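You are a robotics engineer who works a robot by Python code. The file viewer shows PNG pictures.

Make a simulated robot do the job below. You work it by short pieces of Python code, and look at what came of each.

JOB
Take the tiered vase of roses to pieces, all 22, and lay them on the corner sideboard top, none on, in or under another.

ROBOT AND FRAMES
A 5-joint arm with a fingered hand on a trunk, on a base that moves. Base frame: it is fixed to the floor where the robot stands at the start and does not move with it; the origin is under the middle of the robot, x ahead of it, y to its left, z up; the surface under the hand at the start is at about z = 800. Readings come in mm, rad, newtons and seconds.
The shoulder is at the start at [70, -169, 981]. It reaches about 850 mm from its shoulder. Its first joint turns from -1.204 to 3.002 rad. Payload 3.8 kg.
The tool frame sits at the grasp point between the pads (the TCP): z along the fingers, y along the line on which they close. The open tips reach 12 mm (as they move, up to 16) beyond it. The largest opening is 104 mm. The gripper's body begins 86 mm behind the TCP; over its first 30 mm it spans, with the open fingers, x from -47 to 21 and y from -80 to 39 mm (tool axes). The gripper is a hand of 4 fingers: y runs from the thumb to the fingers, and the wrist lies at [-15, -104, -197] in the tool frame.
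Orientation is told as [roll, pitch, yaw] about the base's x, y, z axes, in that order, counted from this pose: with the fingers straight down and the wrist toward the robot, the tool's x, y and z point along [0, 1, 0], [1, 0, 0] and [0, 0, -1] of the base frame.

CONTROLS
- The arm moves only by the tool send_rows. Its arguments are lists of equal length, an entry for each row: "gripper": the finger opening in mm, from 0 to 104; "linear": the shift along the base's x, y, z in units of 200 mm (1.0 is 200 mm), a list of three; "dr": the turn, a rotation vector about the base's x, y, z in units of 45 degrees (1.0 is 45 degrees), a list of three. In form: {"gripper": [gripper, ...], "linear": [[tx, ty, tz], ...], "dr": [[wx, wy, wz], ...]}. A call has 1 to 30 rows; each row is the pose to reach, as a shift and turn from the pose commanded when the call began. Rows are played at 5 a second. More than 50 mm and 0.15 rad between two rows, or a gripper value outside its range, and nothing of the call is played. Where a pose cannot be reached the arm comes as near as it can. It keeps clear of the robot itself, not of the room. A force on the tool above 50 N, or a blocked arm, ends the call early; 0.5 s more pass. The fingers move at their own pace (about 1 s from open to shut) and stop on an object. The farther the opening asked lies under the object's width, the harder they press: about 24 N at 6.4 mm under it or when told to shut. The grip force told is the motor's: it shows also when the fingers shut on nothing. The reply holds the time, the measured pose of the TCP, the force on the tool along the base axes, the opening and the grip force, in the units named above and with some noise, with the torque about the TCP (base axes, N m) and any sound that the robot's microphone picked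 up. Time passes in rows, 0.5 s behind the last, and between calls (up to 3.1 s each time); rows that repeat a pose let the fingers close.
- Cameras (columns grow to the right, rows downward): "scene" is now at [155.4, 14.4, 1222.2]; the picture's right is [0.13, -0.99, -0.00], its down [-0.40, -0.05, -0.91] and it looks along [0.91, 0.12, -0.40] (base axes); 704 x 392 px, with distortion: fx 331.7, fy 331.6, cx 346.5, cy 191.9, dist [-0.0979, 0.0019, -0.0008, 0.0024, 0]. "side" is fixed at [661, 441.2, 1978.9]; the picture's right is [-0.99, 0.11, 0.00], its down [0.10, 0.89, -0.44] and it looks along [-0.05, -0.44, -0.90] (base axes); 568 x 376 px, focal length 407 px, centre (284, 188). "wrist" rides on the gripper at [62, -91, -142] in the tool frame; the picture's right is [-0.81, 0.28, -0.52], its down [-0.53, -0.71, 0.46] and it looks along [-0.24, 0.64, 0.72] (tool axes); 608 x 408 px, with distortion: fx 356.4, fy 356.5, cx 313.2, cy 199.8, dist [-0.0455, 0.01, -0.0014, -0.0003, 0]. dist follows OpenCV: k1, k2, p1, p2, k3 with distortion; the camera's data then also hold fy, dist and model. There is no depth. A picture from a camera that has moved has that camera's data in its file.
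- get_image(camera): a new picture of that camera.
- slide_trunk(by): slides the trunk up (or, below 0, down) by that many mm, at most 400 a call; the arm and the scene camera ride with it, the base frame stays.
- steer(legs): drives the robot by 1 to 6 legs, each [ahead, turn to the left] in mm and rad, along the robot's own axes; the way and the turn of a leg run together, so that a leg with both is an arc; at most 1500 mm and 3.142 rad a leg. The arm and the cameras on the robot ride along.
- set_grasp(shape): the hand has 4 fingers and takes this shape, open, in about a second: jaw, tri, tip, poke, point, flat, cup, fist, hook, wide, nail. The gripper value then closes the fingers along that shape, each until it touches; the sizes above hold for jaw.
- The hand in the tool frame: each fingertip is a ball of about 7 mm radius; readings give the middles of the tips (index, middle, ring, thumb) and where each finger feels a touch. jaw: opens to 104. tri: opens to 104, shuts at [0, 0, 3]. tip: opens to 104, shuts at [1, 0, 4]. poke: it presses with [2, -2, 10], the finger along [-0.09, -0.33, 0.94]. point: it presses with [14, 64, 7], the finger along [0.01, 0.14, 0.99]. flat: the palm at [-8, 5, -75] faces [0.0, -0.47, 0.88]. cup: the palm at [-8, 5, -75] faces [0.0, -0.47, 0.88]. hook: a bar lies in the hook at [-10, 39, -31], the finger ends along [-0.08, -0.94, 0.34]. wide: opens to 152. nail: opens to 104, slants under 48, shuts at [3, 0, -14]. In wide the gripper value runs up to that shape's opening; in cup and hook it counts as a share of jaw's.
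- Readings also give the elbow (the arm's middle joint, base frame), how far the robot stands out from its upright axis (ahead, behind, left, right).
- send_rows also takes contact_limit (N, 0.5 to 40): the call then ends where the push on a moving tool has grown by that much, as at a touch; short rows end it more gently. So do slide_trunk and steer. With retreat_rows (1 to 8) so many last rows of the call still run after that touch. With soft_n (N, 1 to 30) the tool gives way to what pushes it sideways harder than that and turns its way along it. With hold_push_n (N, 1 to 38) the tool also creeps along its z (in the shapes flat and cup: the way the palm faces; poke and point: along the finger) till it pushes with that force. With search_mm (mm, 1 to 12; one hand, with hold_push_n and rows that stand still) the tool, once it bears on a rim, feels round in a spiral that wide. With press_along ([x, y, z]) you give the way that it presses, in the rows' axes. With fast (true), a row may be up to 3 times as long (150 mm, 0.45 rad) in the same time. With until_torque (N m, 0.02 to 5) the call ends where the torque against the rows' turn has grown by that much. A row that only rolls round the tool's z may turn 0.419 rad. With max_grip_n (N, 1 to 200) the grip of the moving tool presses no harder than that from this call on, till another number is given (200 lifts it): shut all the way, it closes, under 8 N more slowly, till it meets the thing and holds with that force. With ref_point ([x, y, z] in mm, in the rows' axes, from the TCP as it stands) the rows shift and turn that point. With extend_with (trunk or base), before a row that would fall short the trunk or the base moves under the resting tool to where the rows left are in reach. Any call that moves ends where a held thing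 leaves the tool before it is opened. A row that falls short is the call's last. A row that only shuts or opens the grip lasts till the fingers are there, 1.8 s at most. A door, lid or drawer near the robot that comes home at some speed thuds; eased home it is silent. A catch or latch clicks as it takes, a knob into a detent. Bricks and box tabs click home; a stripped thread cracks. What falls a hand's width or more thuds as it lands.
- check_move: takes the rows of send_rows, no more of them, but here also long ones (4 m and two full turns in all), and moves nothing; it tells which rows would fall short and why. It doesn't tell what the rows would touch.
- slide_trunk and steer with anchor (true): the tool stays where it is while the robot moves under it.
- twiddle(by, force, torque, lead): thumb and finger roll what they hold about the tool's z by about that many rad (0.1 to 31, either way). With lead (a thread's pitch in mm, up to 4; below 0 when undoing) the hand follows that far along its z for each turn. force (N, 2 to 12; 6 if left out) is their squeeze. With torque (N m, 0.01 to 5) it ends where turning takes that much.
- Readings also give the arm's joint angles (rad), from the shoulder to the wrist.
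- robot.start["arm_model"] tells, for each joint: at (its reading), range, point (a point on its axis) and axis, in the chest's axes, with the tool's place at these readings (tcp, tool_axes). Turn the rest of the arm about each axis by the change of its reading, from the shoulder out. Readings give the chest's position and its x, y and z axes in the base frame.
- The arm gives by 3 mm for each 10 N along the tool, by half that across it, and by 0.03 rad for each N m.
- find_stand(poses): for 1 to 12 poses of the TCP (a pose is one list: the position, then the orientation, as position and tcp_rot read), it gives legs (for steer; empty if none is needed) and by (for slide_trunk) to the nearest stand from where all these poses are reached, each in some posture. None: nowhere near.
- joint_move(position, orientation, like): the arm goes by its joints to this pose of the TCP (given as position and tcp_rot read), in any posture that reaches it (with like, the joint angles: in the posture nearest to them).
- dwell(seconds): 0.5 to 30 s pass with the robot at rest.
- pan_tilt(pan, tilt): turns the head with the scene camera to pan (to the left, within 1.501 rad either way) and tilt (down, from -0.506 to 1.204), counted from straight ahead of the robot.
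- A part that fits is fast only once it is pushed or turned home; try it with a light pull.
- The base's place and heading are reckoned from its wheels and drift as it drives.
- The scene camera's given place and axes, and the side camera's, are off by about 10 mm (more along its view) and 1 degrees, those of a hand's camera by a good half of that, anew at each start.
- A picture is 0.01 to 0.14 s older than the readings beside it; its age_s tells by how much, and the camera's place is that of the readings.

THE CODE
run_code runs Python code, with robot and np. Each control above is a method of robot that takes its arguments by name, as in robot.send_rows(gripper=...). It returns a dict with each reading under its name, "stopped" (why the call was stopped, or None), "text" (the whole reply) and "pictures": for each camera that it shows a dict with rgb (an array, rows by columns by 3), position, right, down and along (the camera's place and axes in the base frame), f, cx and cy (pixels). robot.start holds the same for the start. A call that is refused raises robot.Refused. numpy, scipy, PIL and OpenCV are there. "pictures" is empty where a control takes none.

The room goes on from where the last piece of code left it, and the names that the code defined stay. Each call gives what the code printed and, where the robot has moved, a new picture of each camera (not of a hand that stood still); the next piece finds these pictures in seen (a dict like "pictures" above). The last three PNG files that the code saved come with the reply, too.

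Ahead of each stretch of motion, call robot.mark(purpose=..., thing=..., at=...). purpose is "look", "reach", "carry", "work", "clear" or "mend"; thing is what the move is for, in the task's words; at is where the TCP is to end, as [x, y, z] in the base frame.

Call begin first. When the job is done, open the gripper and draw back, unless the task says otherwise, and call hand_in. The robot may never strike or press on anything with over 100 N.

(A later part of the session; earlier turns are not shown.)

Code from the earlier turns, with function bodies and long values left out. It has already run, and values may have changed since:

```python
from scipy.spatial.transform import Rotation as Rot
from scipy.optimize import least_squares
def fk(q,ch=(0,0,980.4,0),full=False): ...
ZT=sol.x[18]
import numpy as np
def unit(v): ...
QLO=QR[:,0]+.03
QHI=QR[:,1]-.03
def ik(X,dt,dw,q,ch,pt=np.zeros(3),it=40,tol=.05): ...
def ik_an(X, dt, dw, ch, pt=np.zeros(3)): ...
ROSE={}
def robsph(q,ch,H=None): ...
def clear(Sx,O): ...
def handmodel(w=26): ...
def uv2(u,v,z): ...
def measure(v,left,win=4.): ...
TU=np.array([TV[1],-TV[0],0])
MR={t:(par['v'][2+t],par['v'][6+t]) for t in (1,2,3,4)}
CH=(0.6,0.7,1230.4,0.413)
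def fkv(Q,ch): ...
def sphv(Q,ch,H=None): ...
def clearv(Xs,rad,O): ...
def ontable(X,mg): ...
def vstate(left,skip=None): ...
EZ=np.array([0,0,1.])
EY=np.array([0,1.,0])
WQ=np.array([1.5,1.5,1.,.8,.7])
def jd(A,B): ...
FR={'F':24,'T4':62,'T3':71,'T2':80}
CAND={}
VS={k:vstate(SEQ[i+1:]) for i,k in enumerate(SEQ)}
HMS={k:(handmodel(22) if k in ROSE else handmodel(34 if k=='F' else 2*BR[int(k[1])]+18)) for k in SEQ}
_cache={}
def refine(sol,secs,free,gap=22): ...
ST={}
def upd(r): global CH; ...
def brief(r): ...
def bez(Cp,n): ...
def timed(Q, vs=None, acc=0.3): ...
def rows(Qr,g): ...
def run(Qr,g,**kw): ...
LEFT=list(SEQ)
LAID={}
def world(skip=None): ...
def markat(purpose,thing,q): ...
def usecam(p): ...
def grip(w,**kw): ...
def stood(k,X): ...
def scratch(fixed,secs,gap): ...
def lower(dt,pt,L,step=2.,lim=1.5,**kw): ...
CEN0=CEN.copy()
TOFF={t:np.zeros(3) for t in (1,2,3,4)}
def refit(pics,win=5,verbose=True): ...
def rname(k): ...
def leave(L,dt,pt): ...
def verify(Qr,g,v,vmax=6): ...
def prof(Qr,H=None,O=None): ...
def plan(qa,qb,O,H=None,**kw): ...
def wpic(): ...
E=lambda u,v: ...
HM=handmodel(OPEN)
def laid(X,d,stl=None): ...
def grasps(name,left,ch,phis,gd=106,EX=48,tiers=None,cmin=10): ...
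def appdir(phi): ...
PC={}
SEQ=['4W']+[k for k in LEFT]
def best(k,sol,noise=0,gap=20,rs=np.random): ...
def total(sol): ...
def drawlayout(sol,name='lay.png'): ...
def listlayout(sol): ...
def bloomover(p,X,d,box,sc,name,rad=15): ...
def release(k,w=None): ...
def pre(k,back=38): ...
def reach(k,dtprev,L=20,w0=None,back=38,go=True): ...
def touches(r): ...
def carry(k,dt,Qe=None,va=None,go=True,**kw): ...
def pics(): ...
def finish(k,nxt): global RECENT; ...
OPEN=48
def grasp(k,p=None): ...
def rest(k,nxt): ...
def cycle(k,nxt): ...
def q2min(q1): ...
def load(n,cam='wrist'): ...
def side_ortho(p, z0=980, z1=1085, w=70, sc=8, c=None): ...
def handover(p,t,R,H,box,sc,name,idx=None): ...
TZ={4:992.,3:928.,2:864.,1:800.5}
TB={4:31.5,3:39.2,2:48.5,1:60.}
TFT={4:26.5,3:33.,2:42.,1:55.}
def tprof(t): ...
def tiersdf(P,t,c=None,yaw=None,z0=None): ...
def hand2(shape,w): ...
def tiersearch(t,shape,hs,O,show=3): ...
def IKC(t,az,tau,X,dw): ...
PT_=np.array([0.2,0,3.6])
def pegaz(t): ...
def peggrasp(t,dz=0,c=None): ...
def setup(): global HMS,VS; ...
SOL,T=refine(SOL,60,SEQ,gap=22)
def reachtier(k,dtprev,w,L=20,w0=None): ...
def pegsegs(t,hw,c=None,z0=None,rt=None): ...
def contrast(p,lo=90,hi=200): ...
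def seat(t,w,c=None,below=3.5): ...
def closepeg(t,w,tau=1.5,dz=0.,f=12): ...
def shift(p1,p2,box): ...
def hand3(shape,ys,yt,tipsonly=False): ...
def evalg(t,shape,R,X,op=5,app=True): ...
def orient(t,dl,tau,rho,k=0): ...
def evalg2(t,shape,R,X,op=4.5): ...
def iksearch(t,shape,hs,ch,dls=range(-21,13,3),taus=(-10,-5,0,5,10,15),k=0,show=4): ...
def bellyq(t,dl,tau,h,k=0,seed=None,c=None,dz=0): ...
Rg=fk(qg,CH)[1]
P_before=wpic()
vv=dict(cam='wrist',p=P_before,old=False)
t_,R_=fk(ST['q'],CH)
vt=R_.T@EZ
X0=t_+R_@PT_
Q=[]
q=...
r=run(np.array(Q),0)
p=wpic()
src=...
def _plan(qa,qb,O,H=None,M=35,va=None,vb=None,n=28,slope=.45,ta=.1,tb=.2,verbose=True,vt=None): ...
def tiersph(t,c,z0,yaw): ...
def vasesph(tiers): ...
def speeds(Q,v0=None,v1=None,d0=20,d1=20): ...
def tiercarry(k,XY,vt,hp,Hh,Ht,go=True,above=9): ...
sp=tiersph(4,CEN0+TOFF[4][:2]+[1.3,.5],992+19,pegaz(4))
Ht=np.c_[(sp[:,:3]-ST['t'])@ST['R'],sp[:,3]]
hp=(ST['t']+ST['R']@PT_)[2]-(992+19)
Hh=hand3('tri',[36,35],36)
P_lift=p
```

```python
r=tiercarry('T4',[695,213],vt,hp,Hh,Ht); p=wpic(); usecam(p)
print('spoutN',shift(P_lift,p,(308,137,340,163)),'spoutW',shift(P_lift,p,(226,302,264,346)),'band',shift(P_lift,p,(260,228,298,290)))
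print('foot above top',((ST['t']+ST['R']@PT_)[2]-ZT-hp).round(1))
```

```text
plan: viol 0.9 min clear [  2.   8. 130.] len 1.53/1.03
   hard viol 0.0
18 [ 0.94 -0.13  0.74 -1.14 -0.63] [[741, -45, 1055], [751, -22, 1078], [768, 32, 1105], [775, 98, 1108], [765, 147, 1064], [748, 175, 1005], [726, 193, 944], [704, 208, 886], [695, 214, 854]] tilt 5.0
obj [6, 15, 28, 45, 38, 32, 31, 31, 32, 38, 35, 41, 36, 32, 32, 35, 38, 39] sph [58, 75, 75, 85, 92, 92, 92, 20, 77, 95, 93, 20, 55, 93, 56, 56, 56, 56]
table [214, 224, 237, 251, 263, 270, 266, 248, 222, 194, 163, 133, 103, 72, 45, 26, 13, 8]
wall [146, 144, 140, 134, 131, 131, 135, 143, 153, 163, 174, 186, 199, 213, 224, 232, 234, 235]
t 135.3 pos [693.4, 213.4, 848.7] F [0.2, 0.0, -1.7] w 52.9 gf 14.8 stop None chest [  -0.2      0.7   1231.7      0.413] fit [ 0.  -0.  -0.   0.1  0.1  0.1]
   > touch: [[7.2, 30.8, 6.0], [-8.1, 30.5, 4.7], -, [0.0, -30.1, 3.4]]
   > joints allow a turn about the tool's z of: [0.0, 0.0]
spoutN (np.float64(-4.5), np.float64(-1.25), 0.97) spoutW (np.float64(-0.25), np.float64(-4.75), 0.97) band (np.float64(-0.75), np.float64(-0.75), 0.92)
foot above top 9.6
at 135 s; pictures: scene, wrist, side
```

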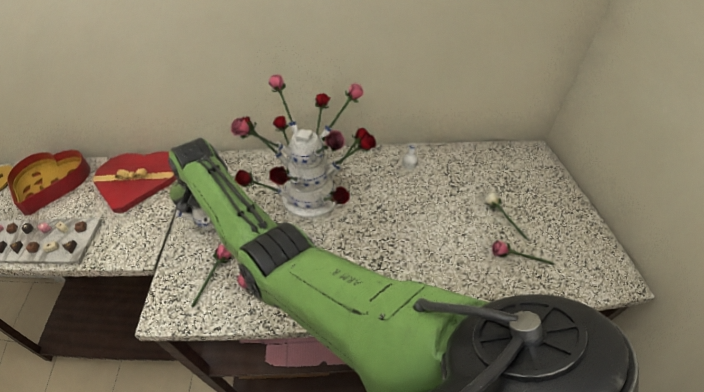

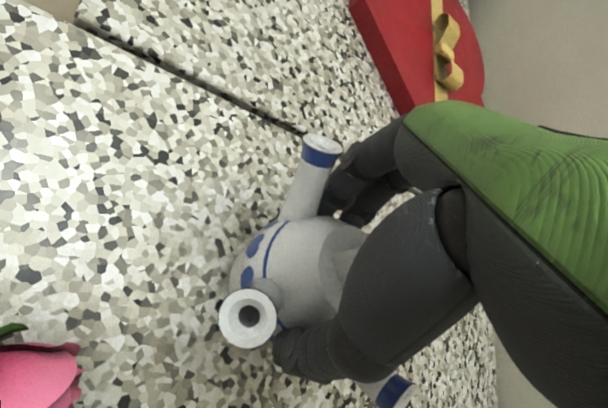

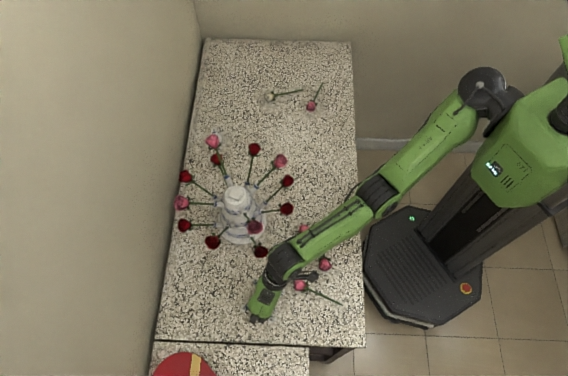

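```python
r=lower(vt,PT_,16,step=2.,lim=3.)
```

```text
t 137.3 pos [693.5, 212.6, 840.8] F [0.3, -0.5, -0.6] w 52.9 gf 15.4 stop stopped in row 8: the force on the tool changed by as much as was asked; the commanded pose now lies on the row's line, as far along as the tool got chest [  -0.5      0.4   1231.7      0.413] fit [-0.   0.   0.  -0.1 -0.  -0. ]
   > touch: [[6.8, 31.3, 6.5], [-7.6, 29.0, 5.1], -, [0.6, -30.0, 3.4]]
   > joints allow a turn about the tool's z of: [0.0, 0.0]
   > stopped in row 8: the force on the tool changed by as much as was asked; the commanded pose now lies on the row's line, as far along as the tool got
pinch height 36.59595102655294
at 137 s; pictures: scene, wrist, side
```

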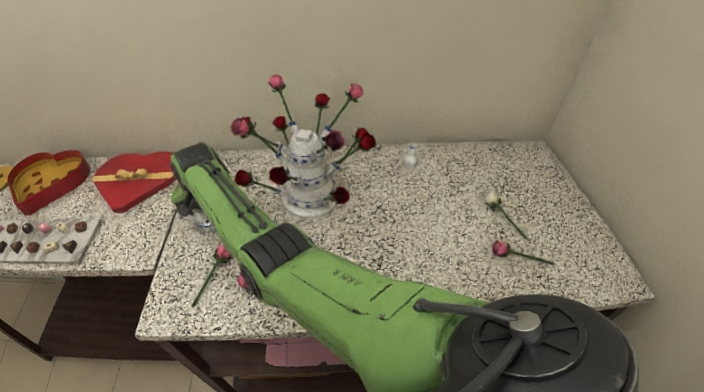

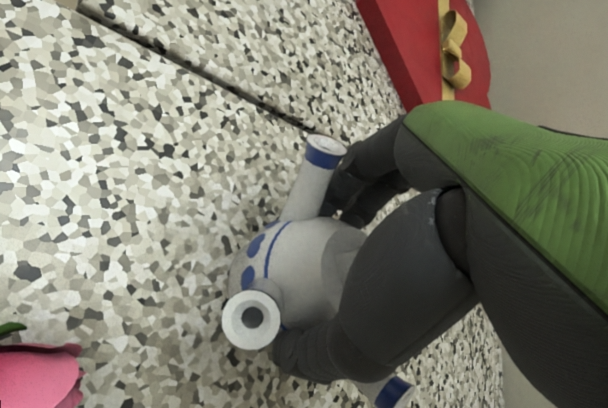

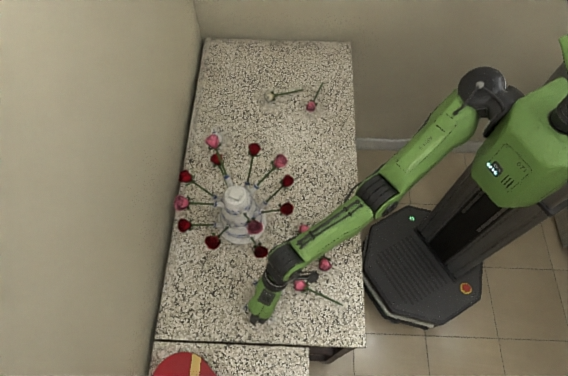

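```python
usecam(seen['wrist']); Xc=ST['t']+ST['R']@PT_; dyaw_=Rot.from_matrix(ST['R']@Rg.T).as_rotvec()[2]
LAID['T4']=tiersph(4,Xc[:2],ZT,pegaz(4)+dyaw_); SEQ.remove('T4'); VT4=vt
markat('clear',rname('T4'),ST['q']); r=grip(76)
PT_=np.array([-5.5,0,3.3])
def iksearch(t,shape,hs,ch,dls=range(-21,13,3),taus=(-10,-5,0,5,10),k=0,show=3,op=5):
    c=CEN0+TOFF[t][:2]; allr=[]
    for h in hs:
        X=np.r_[c,TZ[t]+h]; res=[]
        for dl in dls:
            for tau in taus:
                y=orient(t,dl,tau,0,k)[:,1]
                for q in ik_an(X,EY,y,ch,PT_):
                    R=fk(q,ch)[1]
                    if R[2,2]>-.6 or q[2]<.4: continue
                    e=evalg2(t,shape,R,X,op)
                    if e: res.append((round(float(min(e[0],e[2])),1),dl,tau,round(float(np.degrees(np.arcsin(R[2,0])))),round(float(e[0]),1),e[1],round(float(e[2]),1),int(e[3][1]),e[5].round(2).tolist(),e[4].tolist(),h,q))
        res.sort(key=lambda x:-x[0]); print('T',t,shape,'h',h)
        for x in res[:show]: print('  ',x[:10])
        allr+=res
    return allr
R3=iksearch(3,'jaw',(22,26,30),CH,k=-1,dls=range(-9,25,3)); R2=iksearch(2,'jaw',(22,26,30),CH,dls=range(-15,22,3))
```

```text
t 138.6 pos [693.5, 212.7, 840.6] F [-0.9, -0.1, -0.8] w 77.2 gf 0.0 stop None chest [  -0.4      0.6   1231.7      0.413] fit [ 0.  -0.  -0.   0.2  0.1  0.1]
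   > mean force: [0.1, -0.07, -0.15]
   > joints allow a turn about the tool's z of: [0.0, 0.0]
   tips [9.6, 44.8, 3.8] [-0.6, -45.9, 3.7]
T 3 jaw h 22
   (-0.1, 12, 5, 7, -0.1, 34, 2.3, 1, [-0.15, -0.15, -0.15, -0.27], [44.5, 45.0, 39.5, 44.5])
   (-0.4, 9, 0, 7, -0.4, 34, 1.5, 27, [-0.15, -0.16, -0.15, -0.15], [43.5, 44.5, 39.0, 45.5])
   (-0.4, 12, 0, 5, -0.4, 34, 1.4, 4, [-0.15, -0.15, -0.15, -0.15], [43.5, 44.5, 39.0, 45.5])
T 3 jaw h 26
   (1.8, 12, 5, 7, 1.8, 34, 3.0, 0, [0.1, -0.13, -0.02, -0.15], [44.5, 45.5, 40.0, 45.5])
   (1.5, 12, 0, 5, 1.5, 34, 2.4, 4, [-0.15, -0.15, -0.15, -0.15], [44.0, 45.0, 39.5, 46.0])
   (1.1, 15, 10, 7, 2.1, 34, 1.1, 0, [-0.28, 0.1, 0.1, -0.27], [47.0, 46.0, 40.5, 45.0])
T 3 jaw h 30
   (3.3, 12, 0, 5, 3.4, 34, 3.3, 1, [0.09, -0.1, 0.1, 0.09], [44.5, 45.5, 40.0, 46.5])
   (3.3, 12, 5, 7, 3.6, 4, 3.3, 0, [0.1, 0.1, 0.1, -0.15], [44.0, 45.5, 39.5, 46.0])
   (2.6, 12, 10, 10, 2.6, 24, 3.7, 0, [-0.07, 0.1, 0.1, -0.15], [45.0, 45.5, 40.0, 46.0])
T 2 jaw h 22
   (-2.3, 3, -10, -17, -2.3, 34, -1.7, 7, [-0.62, -0.26, -0.18, 0.07], [50.5, 52.5, 49.0, 56.5])
   (-2.4, 0, -10, -15, -2.4, 34, 0.4, 34, [-0.59, -0.26, -0.18, 0.09], [50.5, 52.5, 49.0, 56.5])
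   (-2.5, -9, -5, -10, -2.5, 34, 0.2, 34, [-0.26, -0.26, -0.18, -0.18], [51.5, 53.0, 49.5, 55.5])
T 2 jaw h 26
   (-0.3, -3, -5, -14, -0.3, 34, 2.4, 34, [-0.26, -0.18, 0.03, -0.02], [52.5, 54.0, 50.5, 56.0])
   (-0.3, 0, -5, -16, -0.3, 34, 2.4, 34, [-0.26, -0.18, 0.11, -0.04], [52.5, 54.0, 50.5, 56.0])
   (-0.3, 3, -5, -18, -0.3, 34, 0.1, 6, [-0.26, -0.18, 0.13, -0.07], [52.0, 54.0, 50.5, 56.0])
T 2 jaw h 30
   (1.4, -9, -5, -10, 1.4, 34, 3.3, 21, [-0.18, -0.18, -0.31, 0.13], [53.5, 54.5, 50.5, 55.5])
   (1.4, -9, 0, -10, 1.4, 34, 3.5, 21, [-0.18, 0.1, -0.22, -0.09], [53.5, 55.0, 52.5, 55.5])
   (1.4, -6, -5, -12, 1.4, 34, 4.0, 34, [-0.18, -0.18, 0.13, 0.13], [53.0, 54.5, 50.0, 55.5])
at 139 s; pictures: scene, wrist, side
```

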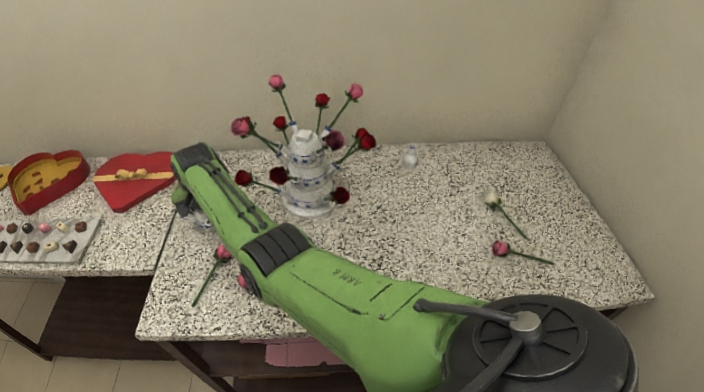

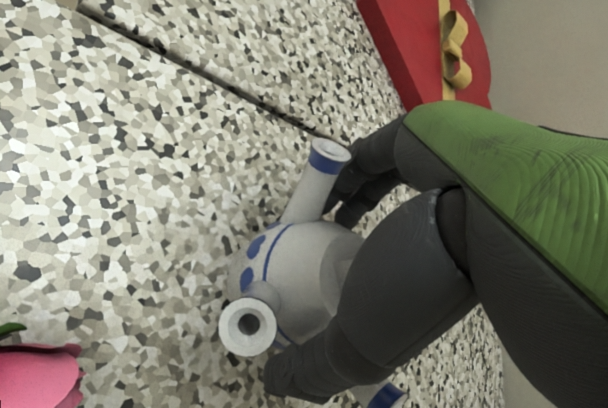

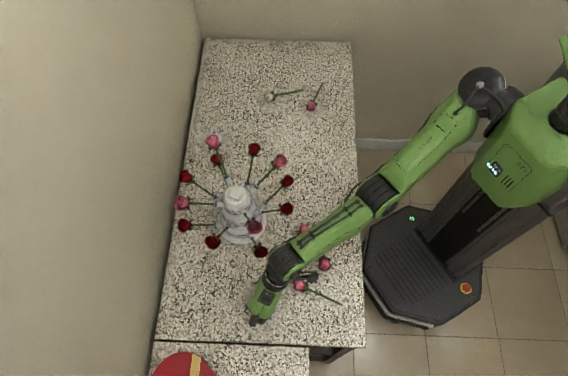

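```python
BG={'T3':(12,3,27,-1),'T2':(-3,-3,28,0)}
for k,(dl,tau,h,kk) in BG.items():
    t=int(k[1]); q,X,y=bellyq(t,dl,tau,h,kk,seed=CAND[k]['G'][0]['q']); R=fk(q,CH)[1]; vt_=R.T@EZ; print(k,q.round(2),vt_.round(2),evalg2(t,'jaw',R,X)[:3])
    g=dict(q=q,qa=q,qe=q,vt=vt_,c=np.array([40.]),phi=0); Xs_=[];Qs=[]
    for u in np.arange(600,860,15.):
        for v in np.arange(-620,350,15.):
            X_=uv2(u,v,ZT+h)
            if not ontable(X_,FR[k]+35): continue
            for q2 in ik_an(X_,vt_,EZ,CH,PT_):
                if q2[2]>.55 and q2min(q2[0])+.06<q2[1]<1.15 and (q2>QLO+.08).all() and (q2<QHI-.08).all() and abs(q2[4]-q[4])<1.6: Xs_.append(X_);Qs.append(q2)
    old=CAND[k]['X'][SOL[k]]; n=len(Qs); Xs_=np.array(Xs_)
    CAND[k]=dict(G=[g],gi=np.zeros(n,int),X=Xs_,d=np.zeros((n,3)),Q=np.array(Qs),pen=np.maximum(660-Xs_@TU,0)*.03)
    SOL[k]=int(np.argmin(np.linalg.norm(Xs_[:,:2]-old[:2],axis=1))); print('  ',n,old.round(0),Xs_[SOL[k]].round(0),Qs[SOL[k]].round(2))
src='''
def setup():
    global VS,HMS
    _cache.clear()
    VS={k:vstate([j for j in SEQ[i+1:] if j in LEFT]) for i,k in enumerate(SEQ)}
    HMS={k:(handmodel(46) if k in ROSE else hand3('jaw',[TB[int(k[1])]+14]*3,TB[int(k[1])]+15)) for k in SEQ}
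    for k in SEQ:
        for g in CAND[k]['G']: g['S']=np.vstack([robsph(g[x],CH,HMS[k]) for x in ('q','qa')])
def rosecands(k,left,tiers,cmin=22):
    G=[g for g in grasps(k,left,CH,list(PC),tiers=tiers,cmin=cmin if k not in ('2E','1NE') else 17) if g['jump']<.45 and g['q'][2]>.45 and g['qe'][2]>.4 and g['phi']!=-55]
    parts=[(np.full(len(PC[g['phi']]['Q']),i),PC[g['phi']],g) for i,g in enumerate(G)]
    pen=np.concatenate([.03*np.maximum(np.abs(p['tau'])-7,0)+.03*max(0,-g['phi']-40)*(g['phi']>-90)+.03*max(0,40-g['c'].min())+.1*max(0,6-g['own'])+50*(p['Q'][:,1]<q2min(p['Q'][:,0])+.06) for _,p,g in parts])
    return dict(G=G,gi=np.concatenate([p[0] for p in parts]),pen=pen,**{f:np.concatenate([p[1][f] for p in parts]) for f in ('X','d','Q')})
'''
exec(src); usecam(wpic())
for k in SEQ:
    if k in ROSE:
        t=int(k[0]); CAND[k]=rosecands(k,[j for j in LEFT if j in ROSE and int(j[0])<=t],list(range(1,t+1))); print(k,[g['phi'] for g in CAND[k]['G']])
import itertools
# rough order choice: cheapest grasp-to-place chain per tier, ignoring crowding
def chaincost(order,q):
    T=0
    for i,k in enumerate(order):
        C_=CAND[k]; sub=slice(None,None,7); gi=C_['gi'][sub]; QA=np.array([g['qa'] for g in C_['G']]); QE=np.array([g['qe'] for g in C_['G']])
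        c=C_['pen'][sub]+jd(QA,q)[gi]+jd(QE[gi],C_['Q'][sub])+.25*jd(C_['Q'][sub],np.array([.3,.5,1.5,-1.4,.7])); j=c.argmin(); T+=c[j]; q=C_['Q'][sub][j]
    return T,q
for grp,q0,nx in ((SEQ[0:4],ST['q'],'T3'),(SEQ[5:9],CAND['T3']['Q'][SOL['T3']],'T2'),(SEQ[10:],CAND['T2']['Q'][SOL['T2']],None)):
    o=[]
    for pm in itertools.permutations(grp):
        T,q=chaincost(pm,q0); o.append((round(T+(jd(q,CAND[nx]['G'][0]['q']) if nx else 0),1),pm))
    o.sort(); print(o[:3],[x for x in o if list(x[1])==grp])
```

```text
T3 [ 0.7   0.33  1.48 -1.55  0.56] [ 0.11  0.05 -0.99] (np.float64(2.303430672193869), 34, np.float64(2.883098184211229))
   639 [ 721. -436.  871.] [ 721. -436.  828.] [ 0.61  0.79  0.74 -1.17  1.28]
T2 [ 0.7   0.27  1.31 -1.42 -0.07] [-0.24 -0.05 -0.97] (np.float64(0.4222723172474545), 34, np.float64(2.868850355927348))
   560 [ 719. -254.  871.] [ 719. -254.  829.] [ 0.55  0.57  1.16 -1.35  0.47]
3SW [-180, -175, -170, -165, -160, -155, -155, -150, -45, -40, -35, -30, -25, -20, -15, 175]
3NW [-180, -175, -170, -165, -160, -155, -150, -50, -45, -40, -35, -30, -25, -20, -15, -10, -5, 0]
3SE [-170, -165, -165, -160, -160, -155, -155, -150, -150, -50, -45, -40, -35, -30, -25, -20, -15, -15, -10]
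3NE [-180, -5, 0, 160, 165, 170, 175]
2W [-170, -165, -160, -155, -150, -50, -45, -40, -35, -30, -25, -20, -15, -10]
2S [-160, -160, -155, -155, -150, -150, -50, -45, -40, -35, -35, -30, -30, -25, -20]
2N [-170, -165, -160, -155, -25, -20, -15, -10, -5, 0, 5]
2E [-15, -10, -5, 0, 5, 10, 15, 150, 155, 160, 165]
1SW [-50, -45, -40, -35, -30, -25]
1NW [-180, -175, -170, -165, -160, -155, -150, -50, -45, -40, -35, -30, -25, -20, -15, -10, -5, 0, 5, 10, 15, 20, 175]
1SE [-170, -165, -160, -155, -150, -45, -40, -35, -30, -25, -20, -15, -10, -5]
1NE [145, 150, 155, 160]
[(np.float64(12.5), ('3NE', '3SW', '3NW', '3SE')), (np.float64(12.9), ('3NE', '3SW', '3SE', '3NW')), (np.float64(12.9), ('3SW', '3NW', '3SE', '3NE'))] [(np.float64(12.9), ('3SW', '3NW', '3SE', '3NE'))]
[(np.float64(12.3), ('2W', '2S', '2E', '2N')), (np.float64(12.4), ('2E', '2W', '2S', '2N')), (np.float64(12.5), ('2S', '2W', '2E', '2N'))] [(np.float64(12.9), ('2W', '2S', '2N', '2E'))]
[(np.float64(11.5), ('1NE', '1SE', '1NW', '1SW')), (np.float64(11.6), ('1NW', '1NE', '1SE', '1SW')), (np.float64(11.7), ('1SE', '1NW', '1NE', '1SW'))] [(np.float64(11.8), ('1SW', '1NW', '1SE', '1NE'))]
at 139 s; pictures: none, as the robot has not moved
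```

```python
res_=[]
for order in (list(SEQ),['3NE','3SW','3NW','3SE','T3','2W','2S','2E','2N','T2','1NW','1NE','1SE','1SW']):
    SEQ=order; LEFT=list(order); setup(); B=scratch({},35,22); S2,T=refine(B[1],75,SEQ,gap=22); print(T); res_.append((T,order,S2))
T,SEQ,SOL=min(res_,key=lambda x:x[0]); LEFT=list(SEQ); setup(); drawlayout(SOL); listlayout(SOL)
```

```text
Traceback (most recent call last):
  File "code100", line 4, in <module>
    SEQ=order; LEFT=list(order); setup(); B=scratch({},35,22); S2,T=refine(B[1],75,SEQ,gap=22); print(T); res_.append((T,order,S2))
                                            ~~~~~~~^^^^^^^^^^
  File "code35", line 14, in scratch
    c=best(k,sol,.3,gap=gap,rs=rs)
  File "code17", line 36, in info
    C_=CAND[k]; sh=shape(k,c); ok=sd_(sh,VS[k])>28; hp=None
                   ~~~~~^^^^^
TypeError: 'str' object is not callable
at 139 s; pictures: none, as the robot has not moved
```

```python
def shape(k,c): C_=CAND[k]; return laid(C_['X'][c],C_['d'][c]) if k in ROSE else stood(k,C_['X'][c])
res_=[]
for order in (['3SW','3NW','3SE','3NE','T3','2W','2S','2N','2E','T2','1SW','1NW','1SE','1NE'],['3NE','3SW','3NW','3SE','T3','2W','2S','2E','2N','T2','1NW','1NE','1SE','1SW']):
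    SEQ=order; LEFT=list(order); setup(); B=scratch({},35,22); S2,T=refine(B[1],75,SEQ,gap=22); print(T); res_.append((T,order,S2))
T,SEQ,SOL=min(res_,key=lambda x:x[0]); LEFT=list(SEQ); setup(); drawlayout(SOL); listlayout(SOL)
```

```text
80 43.3154526198545
43.00411833998998
78 43.34040970811675
42.406523872419086
3NE 175 46 [ 1.08  0.2   0.99 -1.18 -1.62] [ 0.49  0.94  0.56 -0.91  0.99] [ 656. -578.  818.] 2.49 11
3SW -20 36 [-0.06  1.01  1.55  0.75  1.98] [-0.02  0.63  1.9  -1.39  0.63] [ 593. -204.  818.] 2.29 6
3NW -5 40 [ 0.37  0.2   1.96 -0.85  0.97] [ 0.09  0.41  2.02 -1.9   1.14] [ 521. -120.  818.] 1.04 -11
3SE -15 33 [ 0.74  0.56  1.58 -1.74  2.52] [ 0.49  0.74  1.   -1.9   1.64] [ 601. -387.  818.] 0.96 1
T3 0 40 [ 0.7   0.33  1.48 -1.55  0.56] [ 0.56  0.8   0.83 -1.27  1.38] [ 707. -434.  828.] 1.16 3
2W -25 53 [-0.09  0.53  2.08 -0.32  1.19] [-0.37  0.8   2.17 -1.2   0.65] [ 520. -204.  818.] 0.91 7
2S -40 72 [-0.06  0.98  1.31  0.62  2.41] [ 0.08  0.99  0.99 -1.43  1.05] [ 534. -583.  818.] 2.1 11
2E 15 17 [ 0.69  0.46  1.22 -0.92  2.38] [ 0.24  0.13  1.71 -1.12  0.65] [633.  57. 818.] 1.68 7
2N -5 45 [ 0.79  0.18  1.32 -1.16  1.1 ] [ 0.45  0.81  0.9  -1.87  1.96] [ 578. -456.  818.] 1.52 8
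T2 0 40 [ 0.7   0.27  1.31 -1.42 -0.07] [ 0.5   0.57  1.24 -1.4   0.51] [ 705. -252.  829.] 0.68 -3
1NW -30 94 [ 0.47  0.08  1.73 -1.2   0.49] [ 0.1   0.24  1.99 -1.52 -0.36] [554. -64. 818.] 1.0 -9
1NE 155 28 [ 0.85  0.19  0.81 -0.49 -1.79] [ 0.94  0.06  0.58 -0.86 -0.88] [783.  82. 818.] 0.79 -11
1SE -160 73 [ 0.85  0.49  1.07 -1.35 -0.28] [ 0.79  0.48  0.67 -0.83  0.88] [ 825. -191.  818.] 1.03 4
1SW -45 94 [-0.3   0.99  1.66  0.47  1.52] [-0.23  1.13  0.91 -0.44  0.8 ] [ 611. -632.  818.] 1.34 12
at 139 s; pictures: lay.png
```

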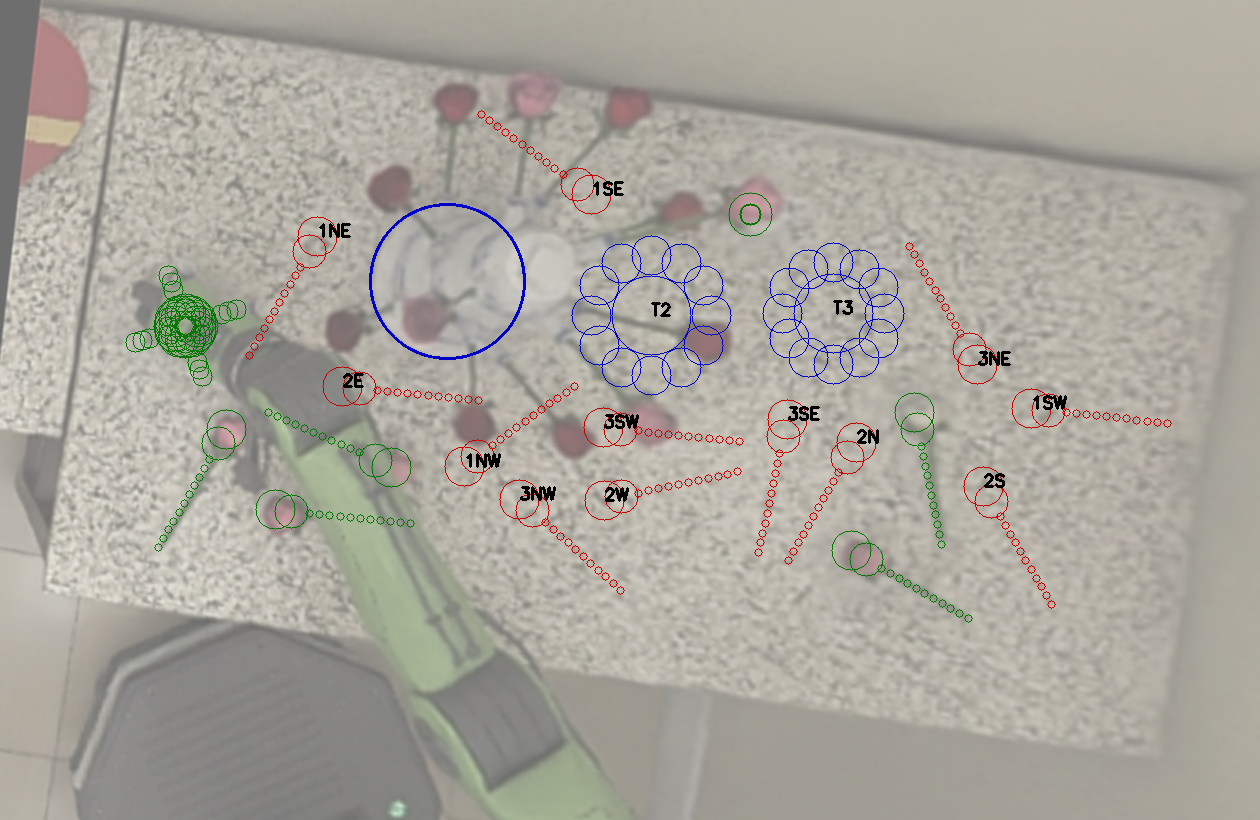

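```python
Q=leave(64,VT4,np.array([0,0,3.3])); Qr=timed(Q,speeds(Q,.3,None,d0=25)); markat('clear',rname('T4'),Q[-1])
print(np.round(clear(robsph(Q[-1],CH,hand2('tri',104)),world())))
r=run(Qr,76)
r=robot.set_grasp(shape='tip'); upd(r); print(r['fingertips'])
def reach0(k,w0=100):
    qa,qg=pre(k); Q,v=plan(ST['q'],qa,world(),handmodel(70),vb=qg-qa,tb=.08,M=36)
    Qr=timed(Q); print(len(Qr),fkv(Qr,CH)[0].round(0).astype(int).tolist()[::2]); verify(Qr,OPEN,v); markat('reach',rname(k),qg)
    r=run(Qr,np.interp(np.arange(len(Qr)),[0,4],[w0-15,OPEN])); print('aim',fk(qa,CH)[0].round(1)); return r
RECENT=pics(); refit(RECENT)
r=reach0('3NE')
```

```text
[ 25.  82. 255.]
t 140.1 pos [693.7, 212.1, 903.0] F [-0.7, 0.0, 1.2] w 77.3 gf 0.1 stop None chest [  -0.4      0.6   1231.7      0.413] fit [ 0.1 -0.1 -0.   0.4  0.2  0.2]
   > joints allow a turn about the tool's z of: [0.0, 0.0]
[[1.0, 56.2, 2.8], [-8.8, -4.3, -45.2], [-24.7, -6.8, -56.5], [-0.4, -58.7, 0.8]]
tiers {1: [0.2, -0.2, -0.0], 2: [0.0, -0.4, 0.1], 3: [-0.4, -0.0, 0.5], 4: [-0.5, 0.1, 2.4]} view err [[0.0, -0.1, 0.0], [-0.0, 0.1, -0.0]] rms 0.27
seen [' 3NE 3SW 3SE 2S 2E 2N 1NW 1NE 1SE', ' 3NE 3SW 2S 2E 1NE']
plan: viol 1.3 min clear [ 25.  85. 110.] len 0.97/0.87
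   hard viol 0.0
12 [[697, 211, 908], [718, 203, 944], [753, 180, 1005], [787, 135, 1062], [813, 64, 1089], [829, 20, 1091]]
t 146.0 pos [833.2, 15.4, 1090.6] F [-0.6, -0.5, -0.1] w 47.9 gf 0.1 stop None chest [  -0.4      0.5   1231.7      0.413] fit [ 0.  -0.2 -0.   0.3  0.1  0.4]
   > joints allow a turn about the tool's z of: [0.349, 0.0]
aim [ 833.9   15.6 1088.8]
at 146 s; pictures: scene, wrist, side
```

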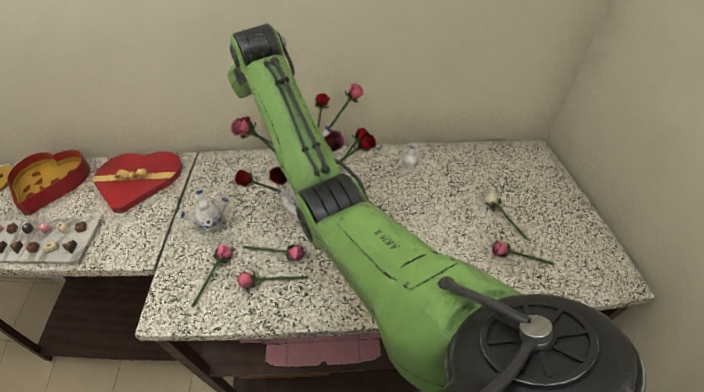

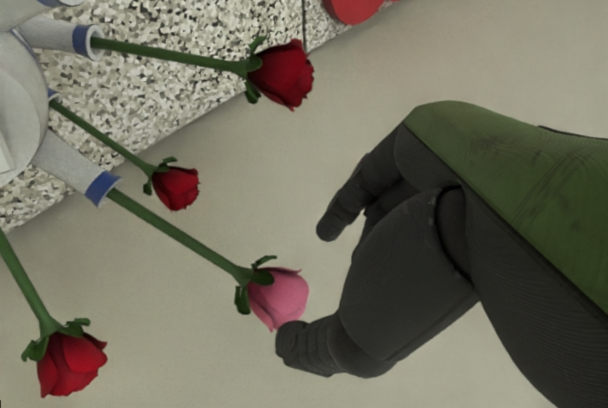

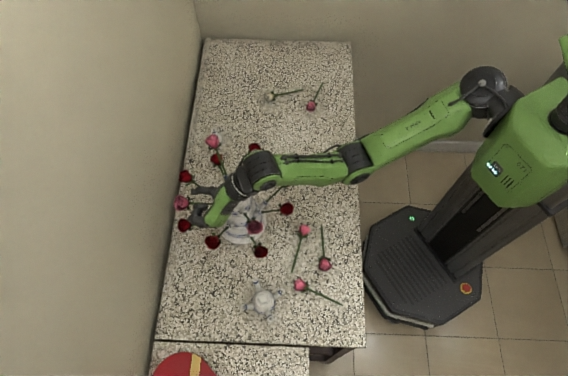

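```python
r=cycle('3NE','3SW')
```

```text
tiers {1: [0.1, -0.1, 0.0], 2: [-0.6, -0.5, 0.3], 3: [-1.1, -0.0, 0.6], 4: [-1.2, 0.1, 2.5]} dev [-0.  -0.1 -0.1 -0.2]
t 149.0 pos [864.6, -1.8, 1073.9] F [0.4, -0.4, 0.3] w 34.0 gf 2.9 stop None chest [  -0.4      0.5   1231.7      0.413] fit [-0.  -0.1 -0.   0.2  0.1  0.3]
   > mean force: [-0.01, -0.1, 0.06]
   > touch: [[-0.6, 17.4, 4.7], -, -, [-1.6, -17.7, 2.5]]
   > joints allow a turn about the tool's z of: [0.349, 0.0]
bloom in tool [-0.1  0.6  2.5] tips [0.1, 22.6, 3.9] [-0.2, -23.9, 2.9]
plan: viol 3.2 min clear [ 4.  3. 49.] len 3.08/2.43
   hard viol 0.0
31 [[866, 0, 1078], [876, 3, 1089], [884, 6, 1099], [889, -1, 1114], [868, -53, 1133], [839, -109, 1145], [811, -163, 1148], [786, -213, 1143], [766, -261, 1126], [753, -310, 1099], [743, -362, 1059], [734, -419, 1008], [720, -479, 948], [695, -535, 886], [667, -570, 838], [656, -577, 822]] lean 10.0
t 152.7 pos [776.4, -236.7, 1134.7] F [0.3, 0.9, -0.7] w 34.3 gf 3.2 stop None chest [  -0.3      0.2   1231.7      0.413] fit [ 0.1  0.   0.  -0.2  0.1 -0.1]
   > touch: [[-0.8, 17.8, 4.7], -, -, [-0.2, -18.1, 1.5]]
   > joints allow a turn about the tool's z of: [0.0, 0.0]
t 156.3 pos [658.3, -578.7, 822.9] F [0.8, -1.4, 0.3] w 34.3 gf 3.6 stop None chest [  -0.4      0.3   1231.7      0.413] fit [ 0.7 -0.2 -0.3 -0.5  0.5 -0.6]
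   > touch: [[-0.9, 17.6, 4.0], -, -, [-1.0, -18.0, 2.0]]
   > joints allow a turn about the tool's z of: [0.0, 0.0]
pinch height 19.8 tips [0.1, 22.6, 3.9] [-0.2, -23.9, 2.9]
t 157.7 pos [658.5, -578.7, 823.3] F [-0.1, -1.4, 0.0] w 44.9 gf 0.0 stop None chest [  -0.4      0.3   1231.7      0.413] fit [ 0.9 -0.3 -0.4 -0.6  0.6 -0.7]
   > mean force: [-0.06, 0.01, -0.12]
   > joints allow a turn about the tool's z of: [0.0, 0.0]
   tips [0.0, 30.0, 3.8] [-0.4, -30.2, 3.6]
plan: viol 2.8 min clear [ 4. 24. 84.] len 2.28/1.92
   hard viol 0.0
25 [[657, -578, 825], [657, -577, 835], [671, -572, 858], [715, -546, 882], [748, -510, 902], [766, -469, 921], [767, -425, 940], [754, -379, 963], [730, -329, 990], [699, -276, 1021], [659, -219, 1052], [619, -159, 1076], [610, -133, 1078]]
t 163.3 pos [610.9, -132.1, 1077.7] F [0.2, 0.0, 0.0] w 47.8 gf 0.0 stop None chest [  -0.4      0.4   1231.7      0.413] fit [ 0.7  0.2 -0.3 -0.1 -0.1  0.8]
   > joints allow a turn about the tool's z of: [0.0, 0.0]
aim [ 610.3 -132.9 1078.2]
at 163 s; pictures: scene, wrist, side
```

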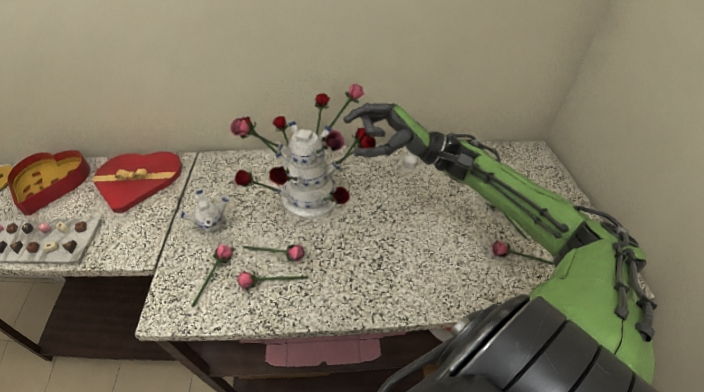

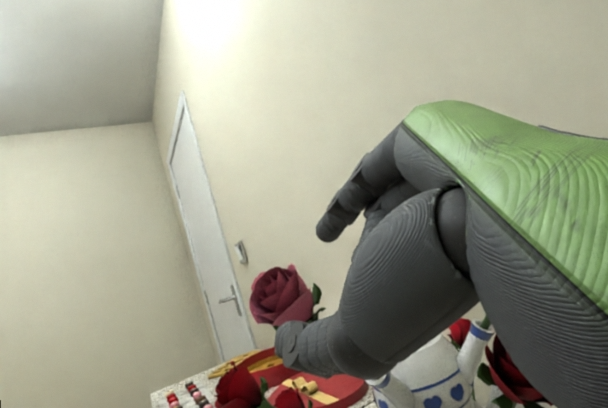

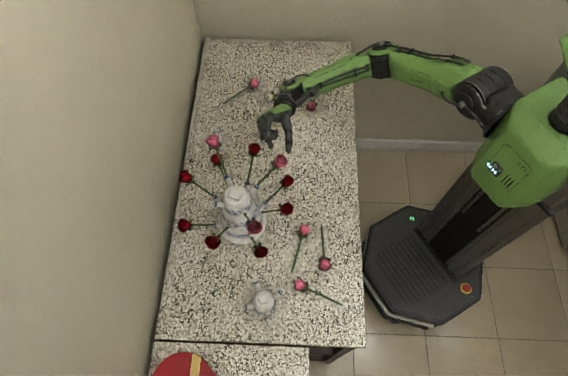

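```python
src='''
def run(Qr,g,**kw):
    g=np.broadcast_to(g,len(Qr)); n=len(Qr); parts=[np.arange(n)]
    if n>30:
        t,_,_=fkv(Qr,CH); sp=np.linalg.norm(np.diff(t,axis=0),axis=1); lo=max(n-30,5); j=lo+int(np.argmin(sp[lo-1:min(29,n-6)])); parts=[np.arange(j),np.arange(j,n)]
    for k in parts:
        r=robot.send_rows(**rows(Qr[k],g[k]),**kw); upd(r); brief(r)
        if r['stopped']: raise RuntimeError('stopped: '+str(r['stopped']))
    return r
def timed(Q,vs=None,acc=.3):
    t,R,_=fkv(Q,CH); ds=np.maximum(np.linalg.norm(np.diff(t,axis=0),axis=1)/46,Rot.from_matrix(R[1:]@R[:-1].transpose(0,2,1)).magnitude()/.144)
    ds=np.maximum(ds,np.abs(np.diff(Q,axis=0)).max(1)/.19)+1e-9; s=np.r_[0,np.cumsum(ds)]
    sf=np.linspace(0,s[-1],600); v=np.interp(sf,s,np.ones(len(Q)) if vs is None else vs); v[0]=v[-1]=.02; h=sf[1]
    for i in range(1,600): v[i]=min(v[i],np.sqrt(v[i-1]**2+2*acc*h))
    for i in range(598,-1,-1): v[i]=min(v[i],np.sqrt(v[i+1]**2+2*acc*h))
    T=np.r_[0,np.cumsum(h*2/(v[1:]+v[:-1]))]; n=max(1,int(np.ceil(T[-1])))
    sr=np.interp(np.arange(1,n+1)/n*T[-1],T,sf)
    return np.stack([np.interp(sr,s,Q[:,k]) for k in range(5)],1)
'''
exec(src)
r=cycle('3SW','3NW')
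```

```text
tiers {1: [0.2, -0.1, 0.0], 2: [-0.0, -0.4, 0.0], 3: [-0.7, 0.0, 0.3], 4: [-0.8, 0.1, 2.1]} dev [-0.1 -0.   0.   0.4]
t 166.2 pos [610.0, -94.6, 1070.2] F [0.7, -0.2, 0.5] w 32.1 gf 2.9 stop None chest [  -0.4      0.4   1231.7      0.413] fit [ 0.6  0.3 -0.2 -0.1 -0.1  0.7]
   > mean force: [0.03, 0.21, 0.54]
   > touch: [[1.8, 16.9, 4.2], -, -, [1.2, -17.6, 2.2]]
   > joints allow a turn about the tool's z of: [0.0, 0.0]
bloom in tool [-0.6  0.6  2. ] tips [0.2, 21.7, 4.5] [0.0, -23.6, 4.0]
plan: viol 4.0 min clear [ 4.  3. 91.] len 2.72/2.29
   hard viol 0.0
25 [[606, -96, 1076], [598, -99, 1086], [589, -102, 1096], [581, -109, 1110], [633, -145, 1110], [686, -186, 1091], [722, -223, 1057], [736, -250, 1009], [723, -263, 956], [690, -260, 911], [641, -240, 874], [599, -210, 841], [593, -203, 822]] lean 5.0
t 171.6 pos [594.7, -200.3, 820.1] F [0.6, 0.0, -0.6] w 32.2 gf 3.1 stop None chest [  -0.4      0.5   1231.7      0.413] fit [-0.   0.3 -0.2 -0.6 -0.4 -0.3]
   > touch: [[0.5, 17.2, 3.6], -, -, [0.6, -18.4, 1.7]]
   > joints allow a turn about the tool's z of: [0.0, 0.0]
pinch height 17.1 tips [0.2, 21.7, 4.5] [0.0, -23.6, 4.0]
t 172.7 pos [594.8, -200.3, 819.9] F [-0.2, -0.3, -0.8] w 45.0 gf 0.1 stop None chest [  -0.5      0.4   1231.7      0.413] fit [-0.   0.3 -0.2 -0.7 -0.4 -0.4]
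   > mean force: [-0.04, -0.09, 0.31]
   > joints allow a turn about the tool's z of: [0.0, 0.0]
   tips [0.2, 29.4, 4.7] [-0.1, -31.1, 3.6]
plan: viol 2.3 min clear [  5.  25. 260.] len 1.54/0.90
   hard viol 0.0
16 [[595, -202, 828], [593, -199, 875], [588, -170, 954], [603, -121, 1021], [623, -73, 1058], [639, -28, 1081], [651, 17, 1094], [664, 49, 1094]]
t 176.3 pos [665.6, 54.7, 1092.4] F [0.0, 0.2, 0.7] w 47.7 gf 0.1 stop None chest [  -0.6      0.4   1231.7      0.413] fit [ 0. -0.  0. -0.  0.  0.]
   > joints allow a turn about the tool's z of: [0.0, 0.0]
aim [ 667.7   54.3 1091.3]
at 176 s; pictures: scene, wrist, side
```

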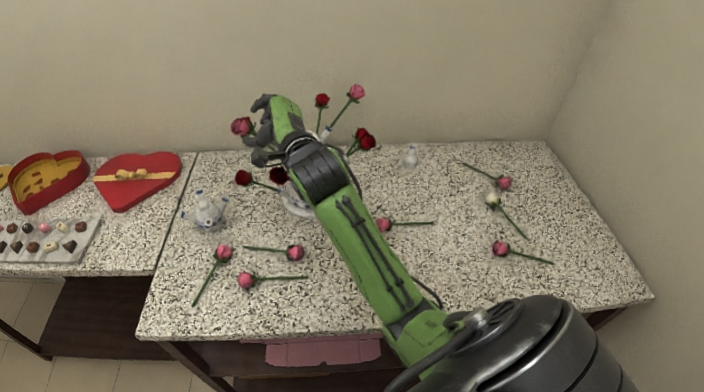

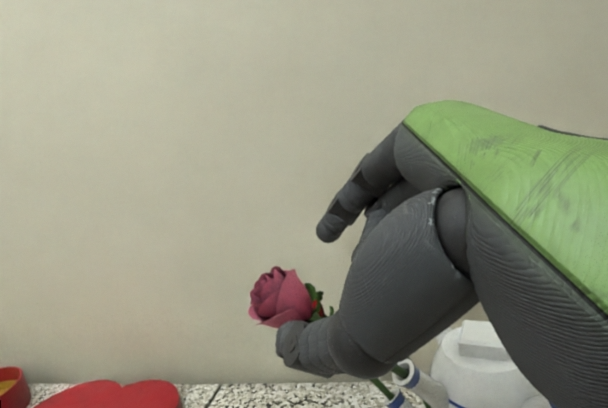

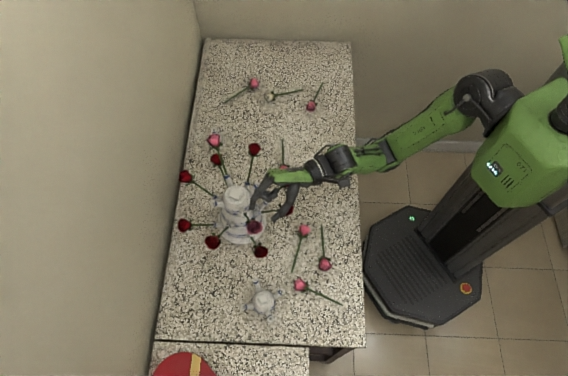

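```python
import inspect
print(LEFT, SEQ, list(LAID))
print(ST['t'], ST['q'])
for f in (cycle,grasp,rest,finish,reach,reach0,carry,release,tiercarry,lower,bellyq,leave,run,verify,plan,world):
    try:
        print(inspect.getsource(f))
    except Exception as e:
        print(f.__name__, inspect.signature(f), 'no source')
from PIL import Image
Image.fromarray(seen['wrist']['rgb']).resize((1216,816)).save('w.png')
Image.fromarray(seen['scene']['rgb']).resize((1408,784)).save('s.png')
Image.fromarray(seen['side']['rgb']).resize((1136,752)).save('d.png')
```

```text
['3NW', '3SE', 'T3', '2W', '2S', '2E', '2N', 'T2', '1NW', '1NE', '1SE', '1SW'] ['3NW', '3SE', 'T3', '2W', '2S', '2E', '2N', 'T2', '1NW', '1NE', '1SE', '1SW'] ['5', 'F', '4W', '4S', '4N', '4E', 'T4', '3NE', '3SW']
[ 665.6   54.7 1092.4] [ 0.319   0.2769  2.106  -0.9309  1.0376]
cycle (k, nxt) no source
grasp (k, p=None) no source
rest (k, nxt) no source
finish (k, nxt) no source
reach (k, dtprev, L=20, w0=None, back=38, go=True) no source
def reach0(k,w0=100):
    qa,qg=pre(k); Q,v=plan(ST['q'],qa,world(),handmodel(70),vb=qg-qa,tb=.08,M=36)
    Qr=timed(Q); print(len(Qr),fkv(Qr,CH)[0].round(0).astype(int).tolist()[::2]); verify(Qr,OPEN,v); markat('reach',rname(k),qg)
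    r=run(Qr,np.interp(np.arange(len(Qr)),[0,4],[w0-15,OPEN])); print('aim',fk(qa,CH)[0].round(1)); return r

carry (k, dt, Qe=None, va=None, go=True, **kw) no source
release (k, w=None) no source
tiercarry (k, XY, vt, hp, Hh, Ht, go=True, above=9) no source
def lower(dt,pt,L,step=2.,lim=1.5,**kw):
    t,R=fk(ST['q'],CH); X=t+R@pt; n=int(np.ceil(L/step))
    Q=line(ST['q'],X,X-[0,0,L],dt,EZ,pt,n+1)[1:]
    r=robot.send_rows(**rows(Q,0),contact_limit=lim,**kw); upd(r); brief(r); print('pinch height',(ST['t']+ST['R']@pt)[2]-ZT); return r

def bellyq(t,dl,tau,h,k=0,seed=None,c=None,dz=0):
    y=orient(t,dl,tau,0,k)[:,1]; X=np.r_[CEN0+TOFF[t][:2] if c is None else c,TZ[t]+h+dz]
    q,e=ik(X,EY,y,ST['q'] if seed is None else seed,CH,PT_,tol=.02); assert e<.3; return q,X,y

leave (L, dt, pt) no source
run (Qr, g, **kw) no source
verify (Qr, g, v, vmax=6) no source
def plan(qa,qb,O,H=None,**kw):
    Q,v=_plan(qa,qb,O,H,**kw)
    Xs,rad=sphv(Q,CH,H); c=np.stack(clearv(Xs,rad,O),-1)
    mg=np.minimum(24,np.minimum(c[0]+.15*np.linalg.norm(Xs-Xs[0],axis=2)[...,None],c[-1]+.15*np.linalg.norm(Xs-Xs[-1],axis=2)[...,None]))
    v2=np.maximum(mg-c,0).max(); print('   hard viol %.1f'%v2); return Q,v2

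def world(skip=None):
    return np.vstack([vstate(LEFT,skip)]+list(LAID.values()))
at 176 s; pictures: w.png, s.png, d.png
```

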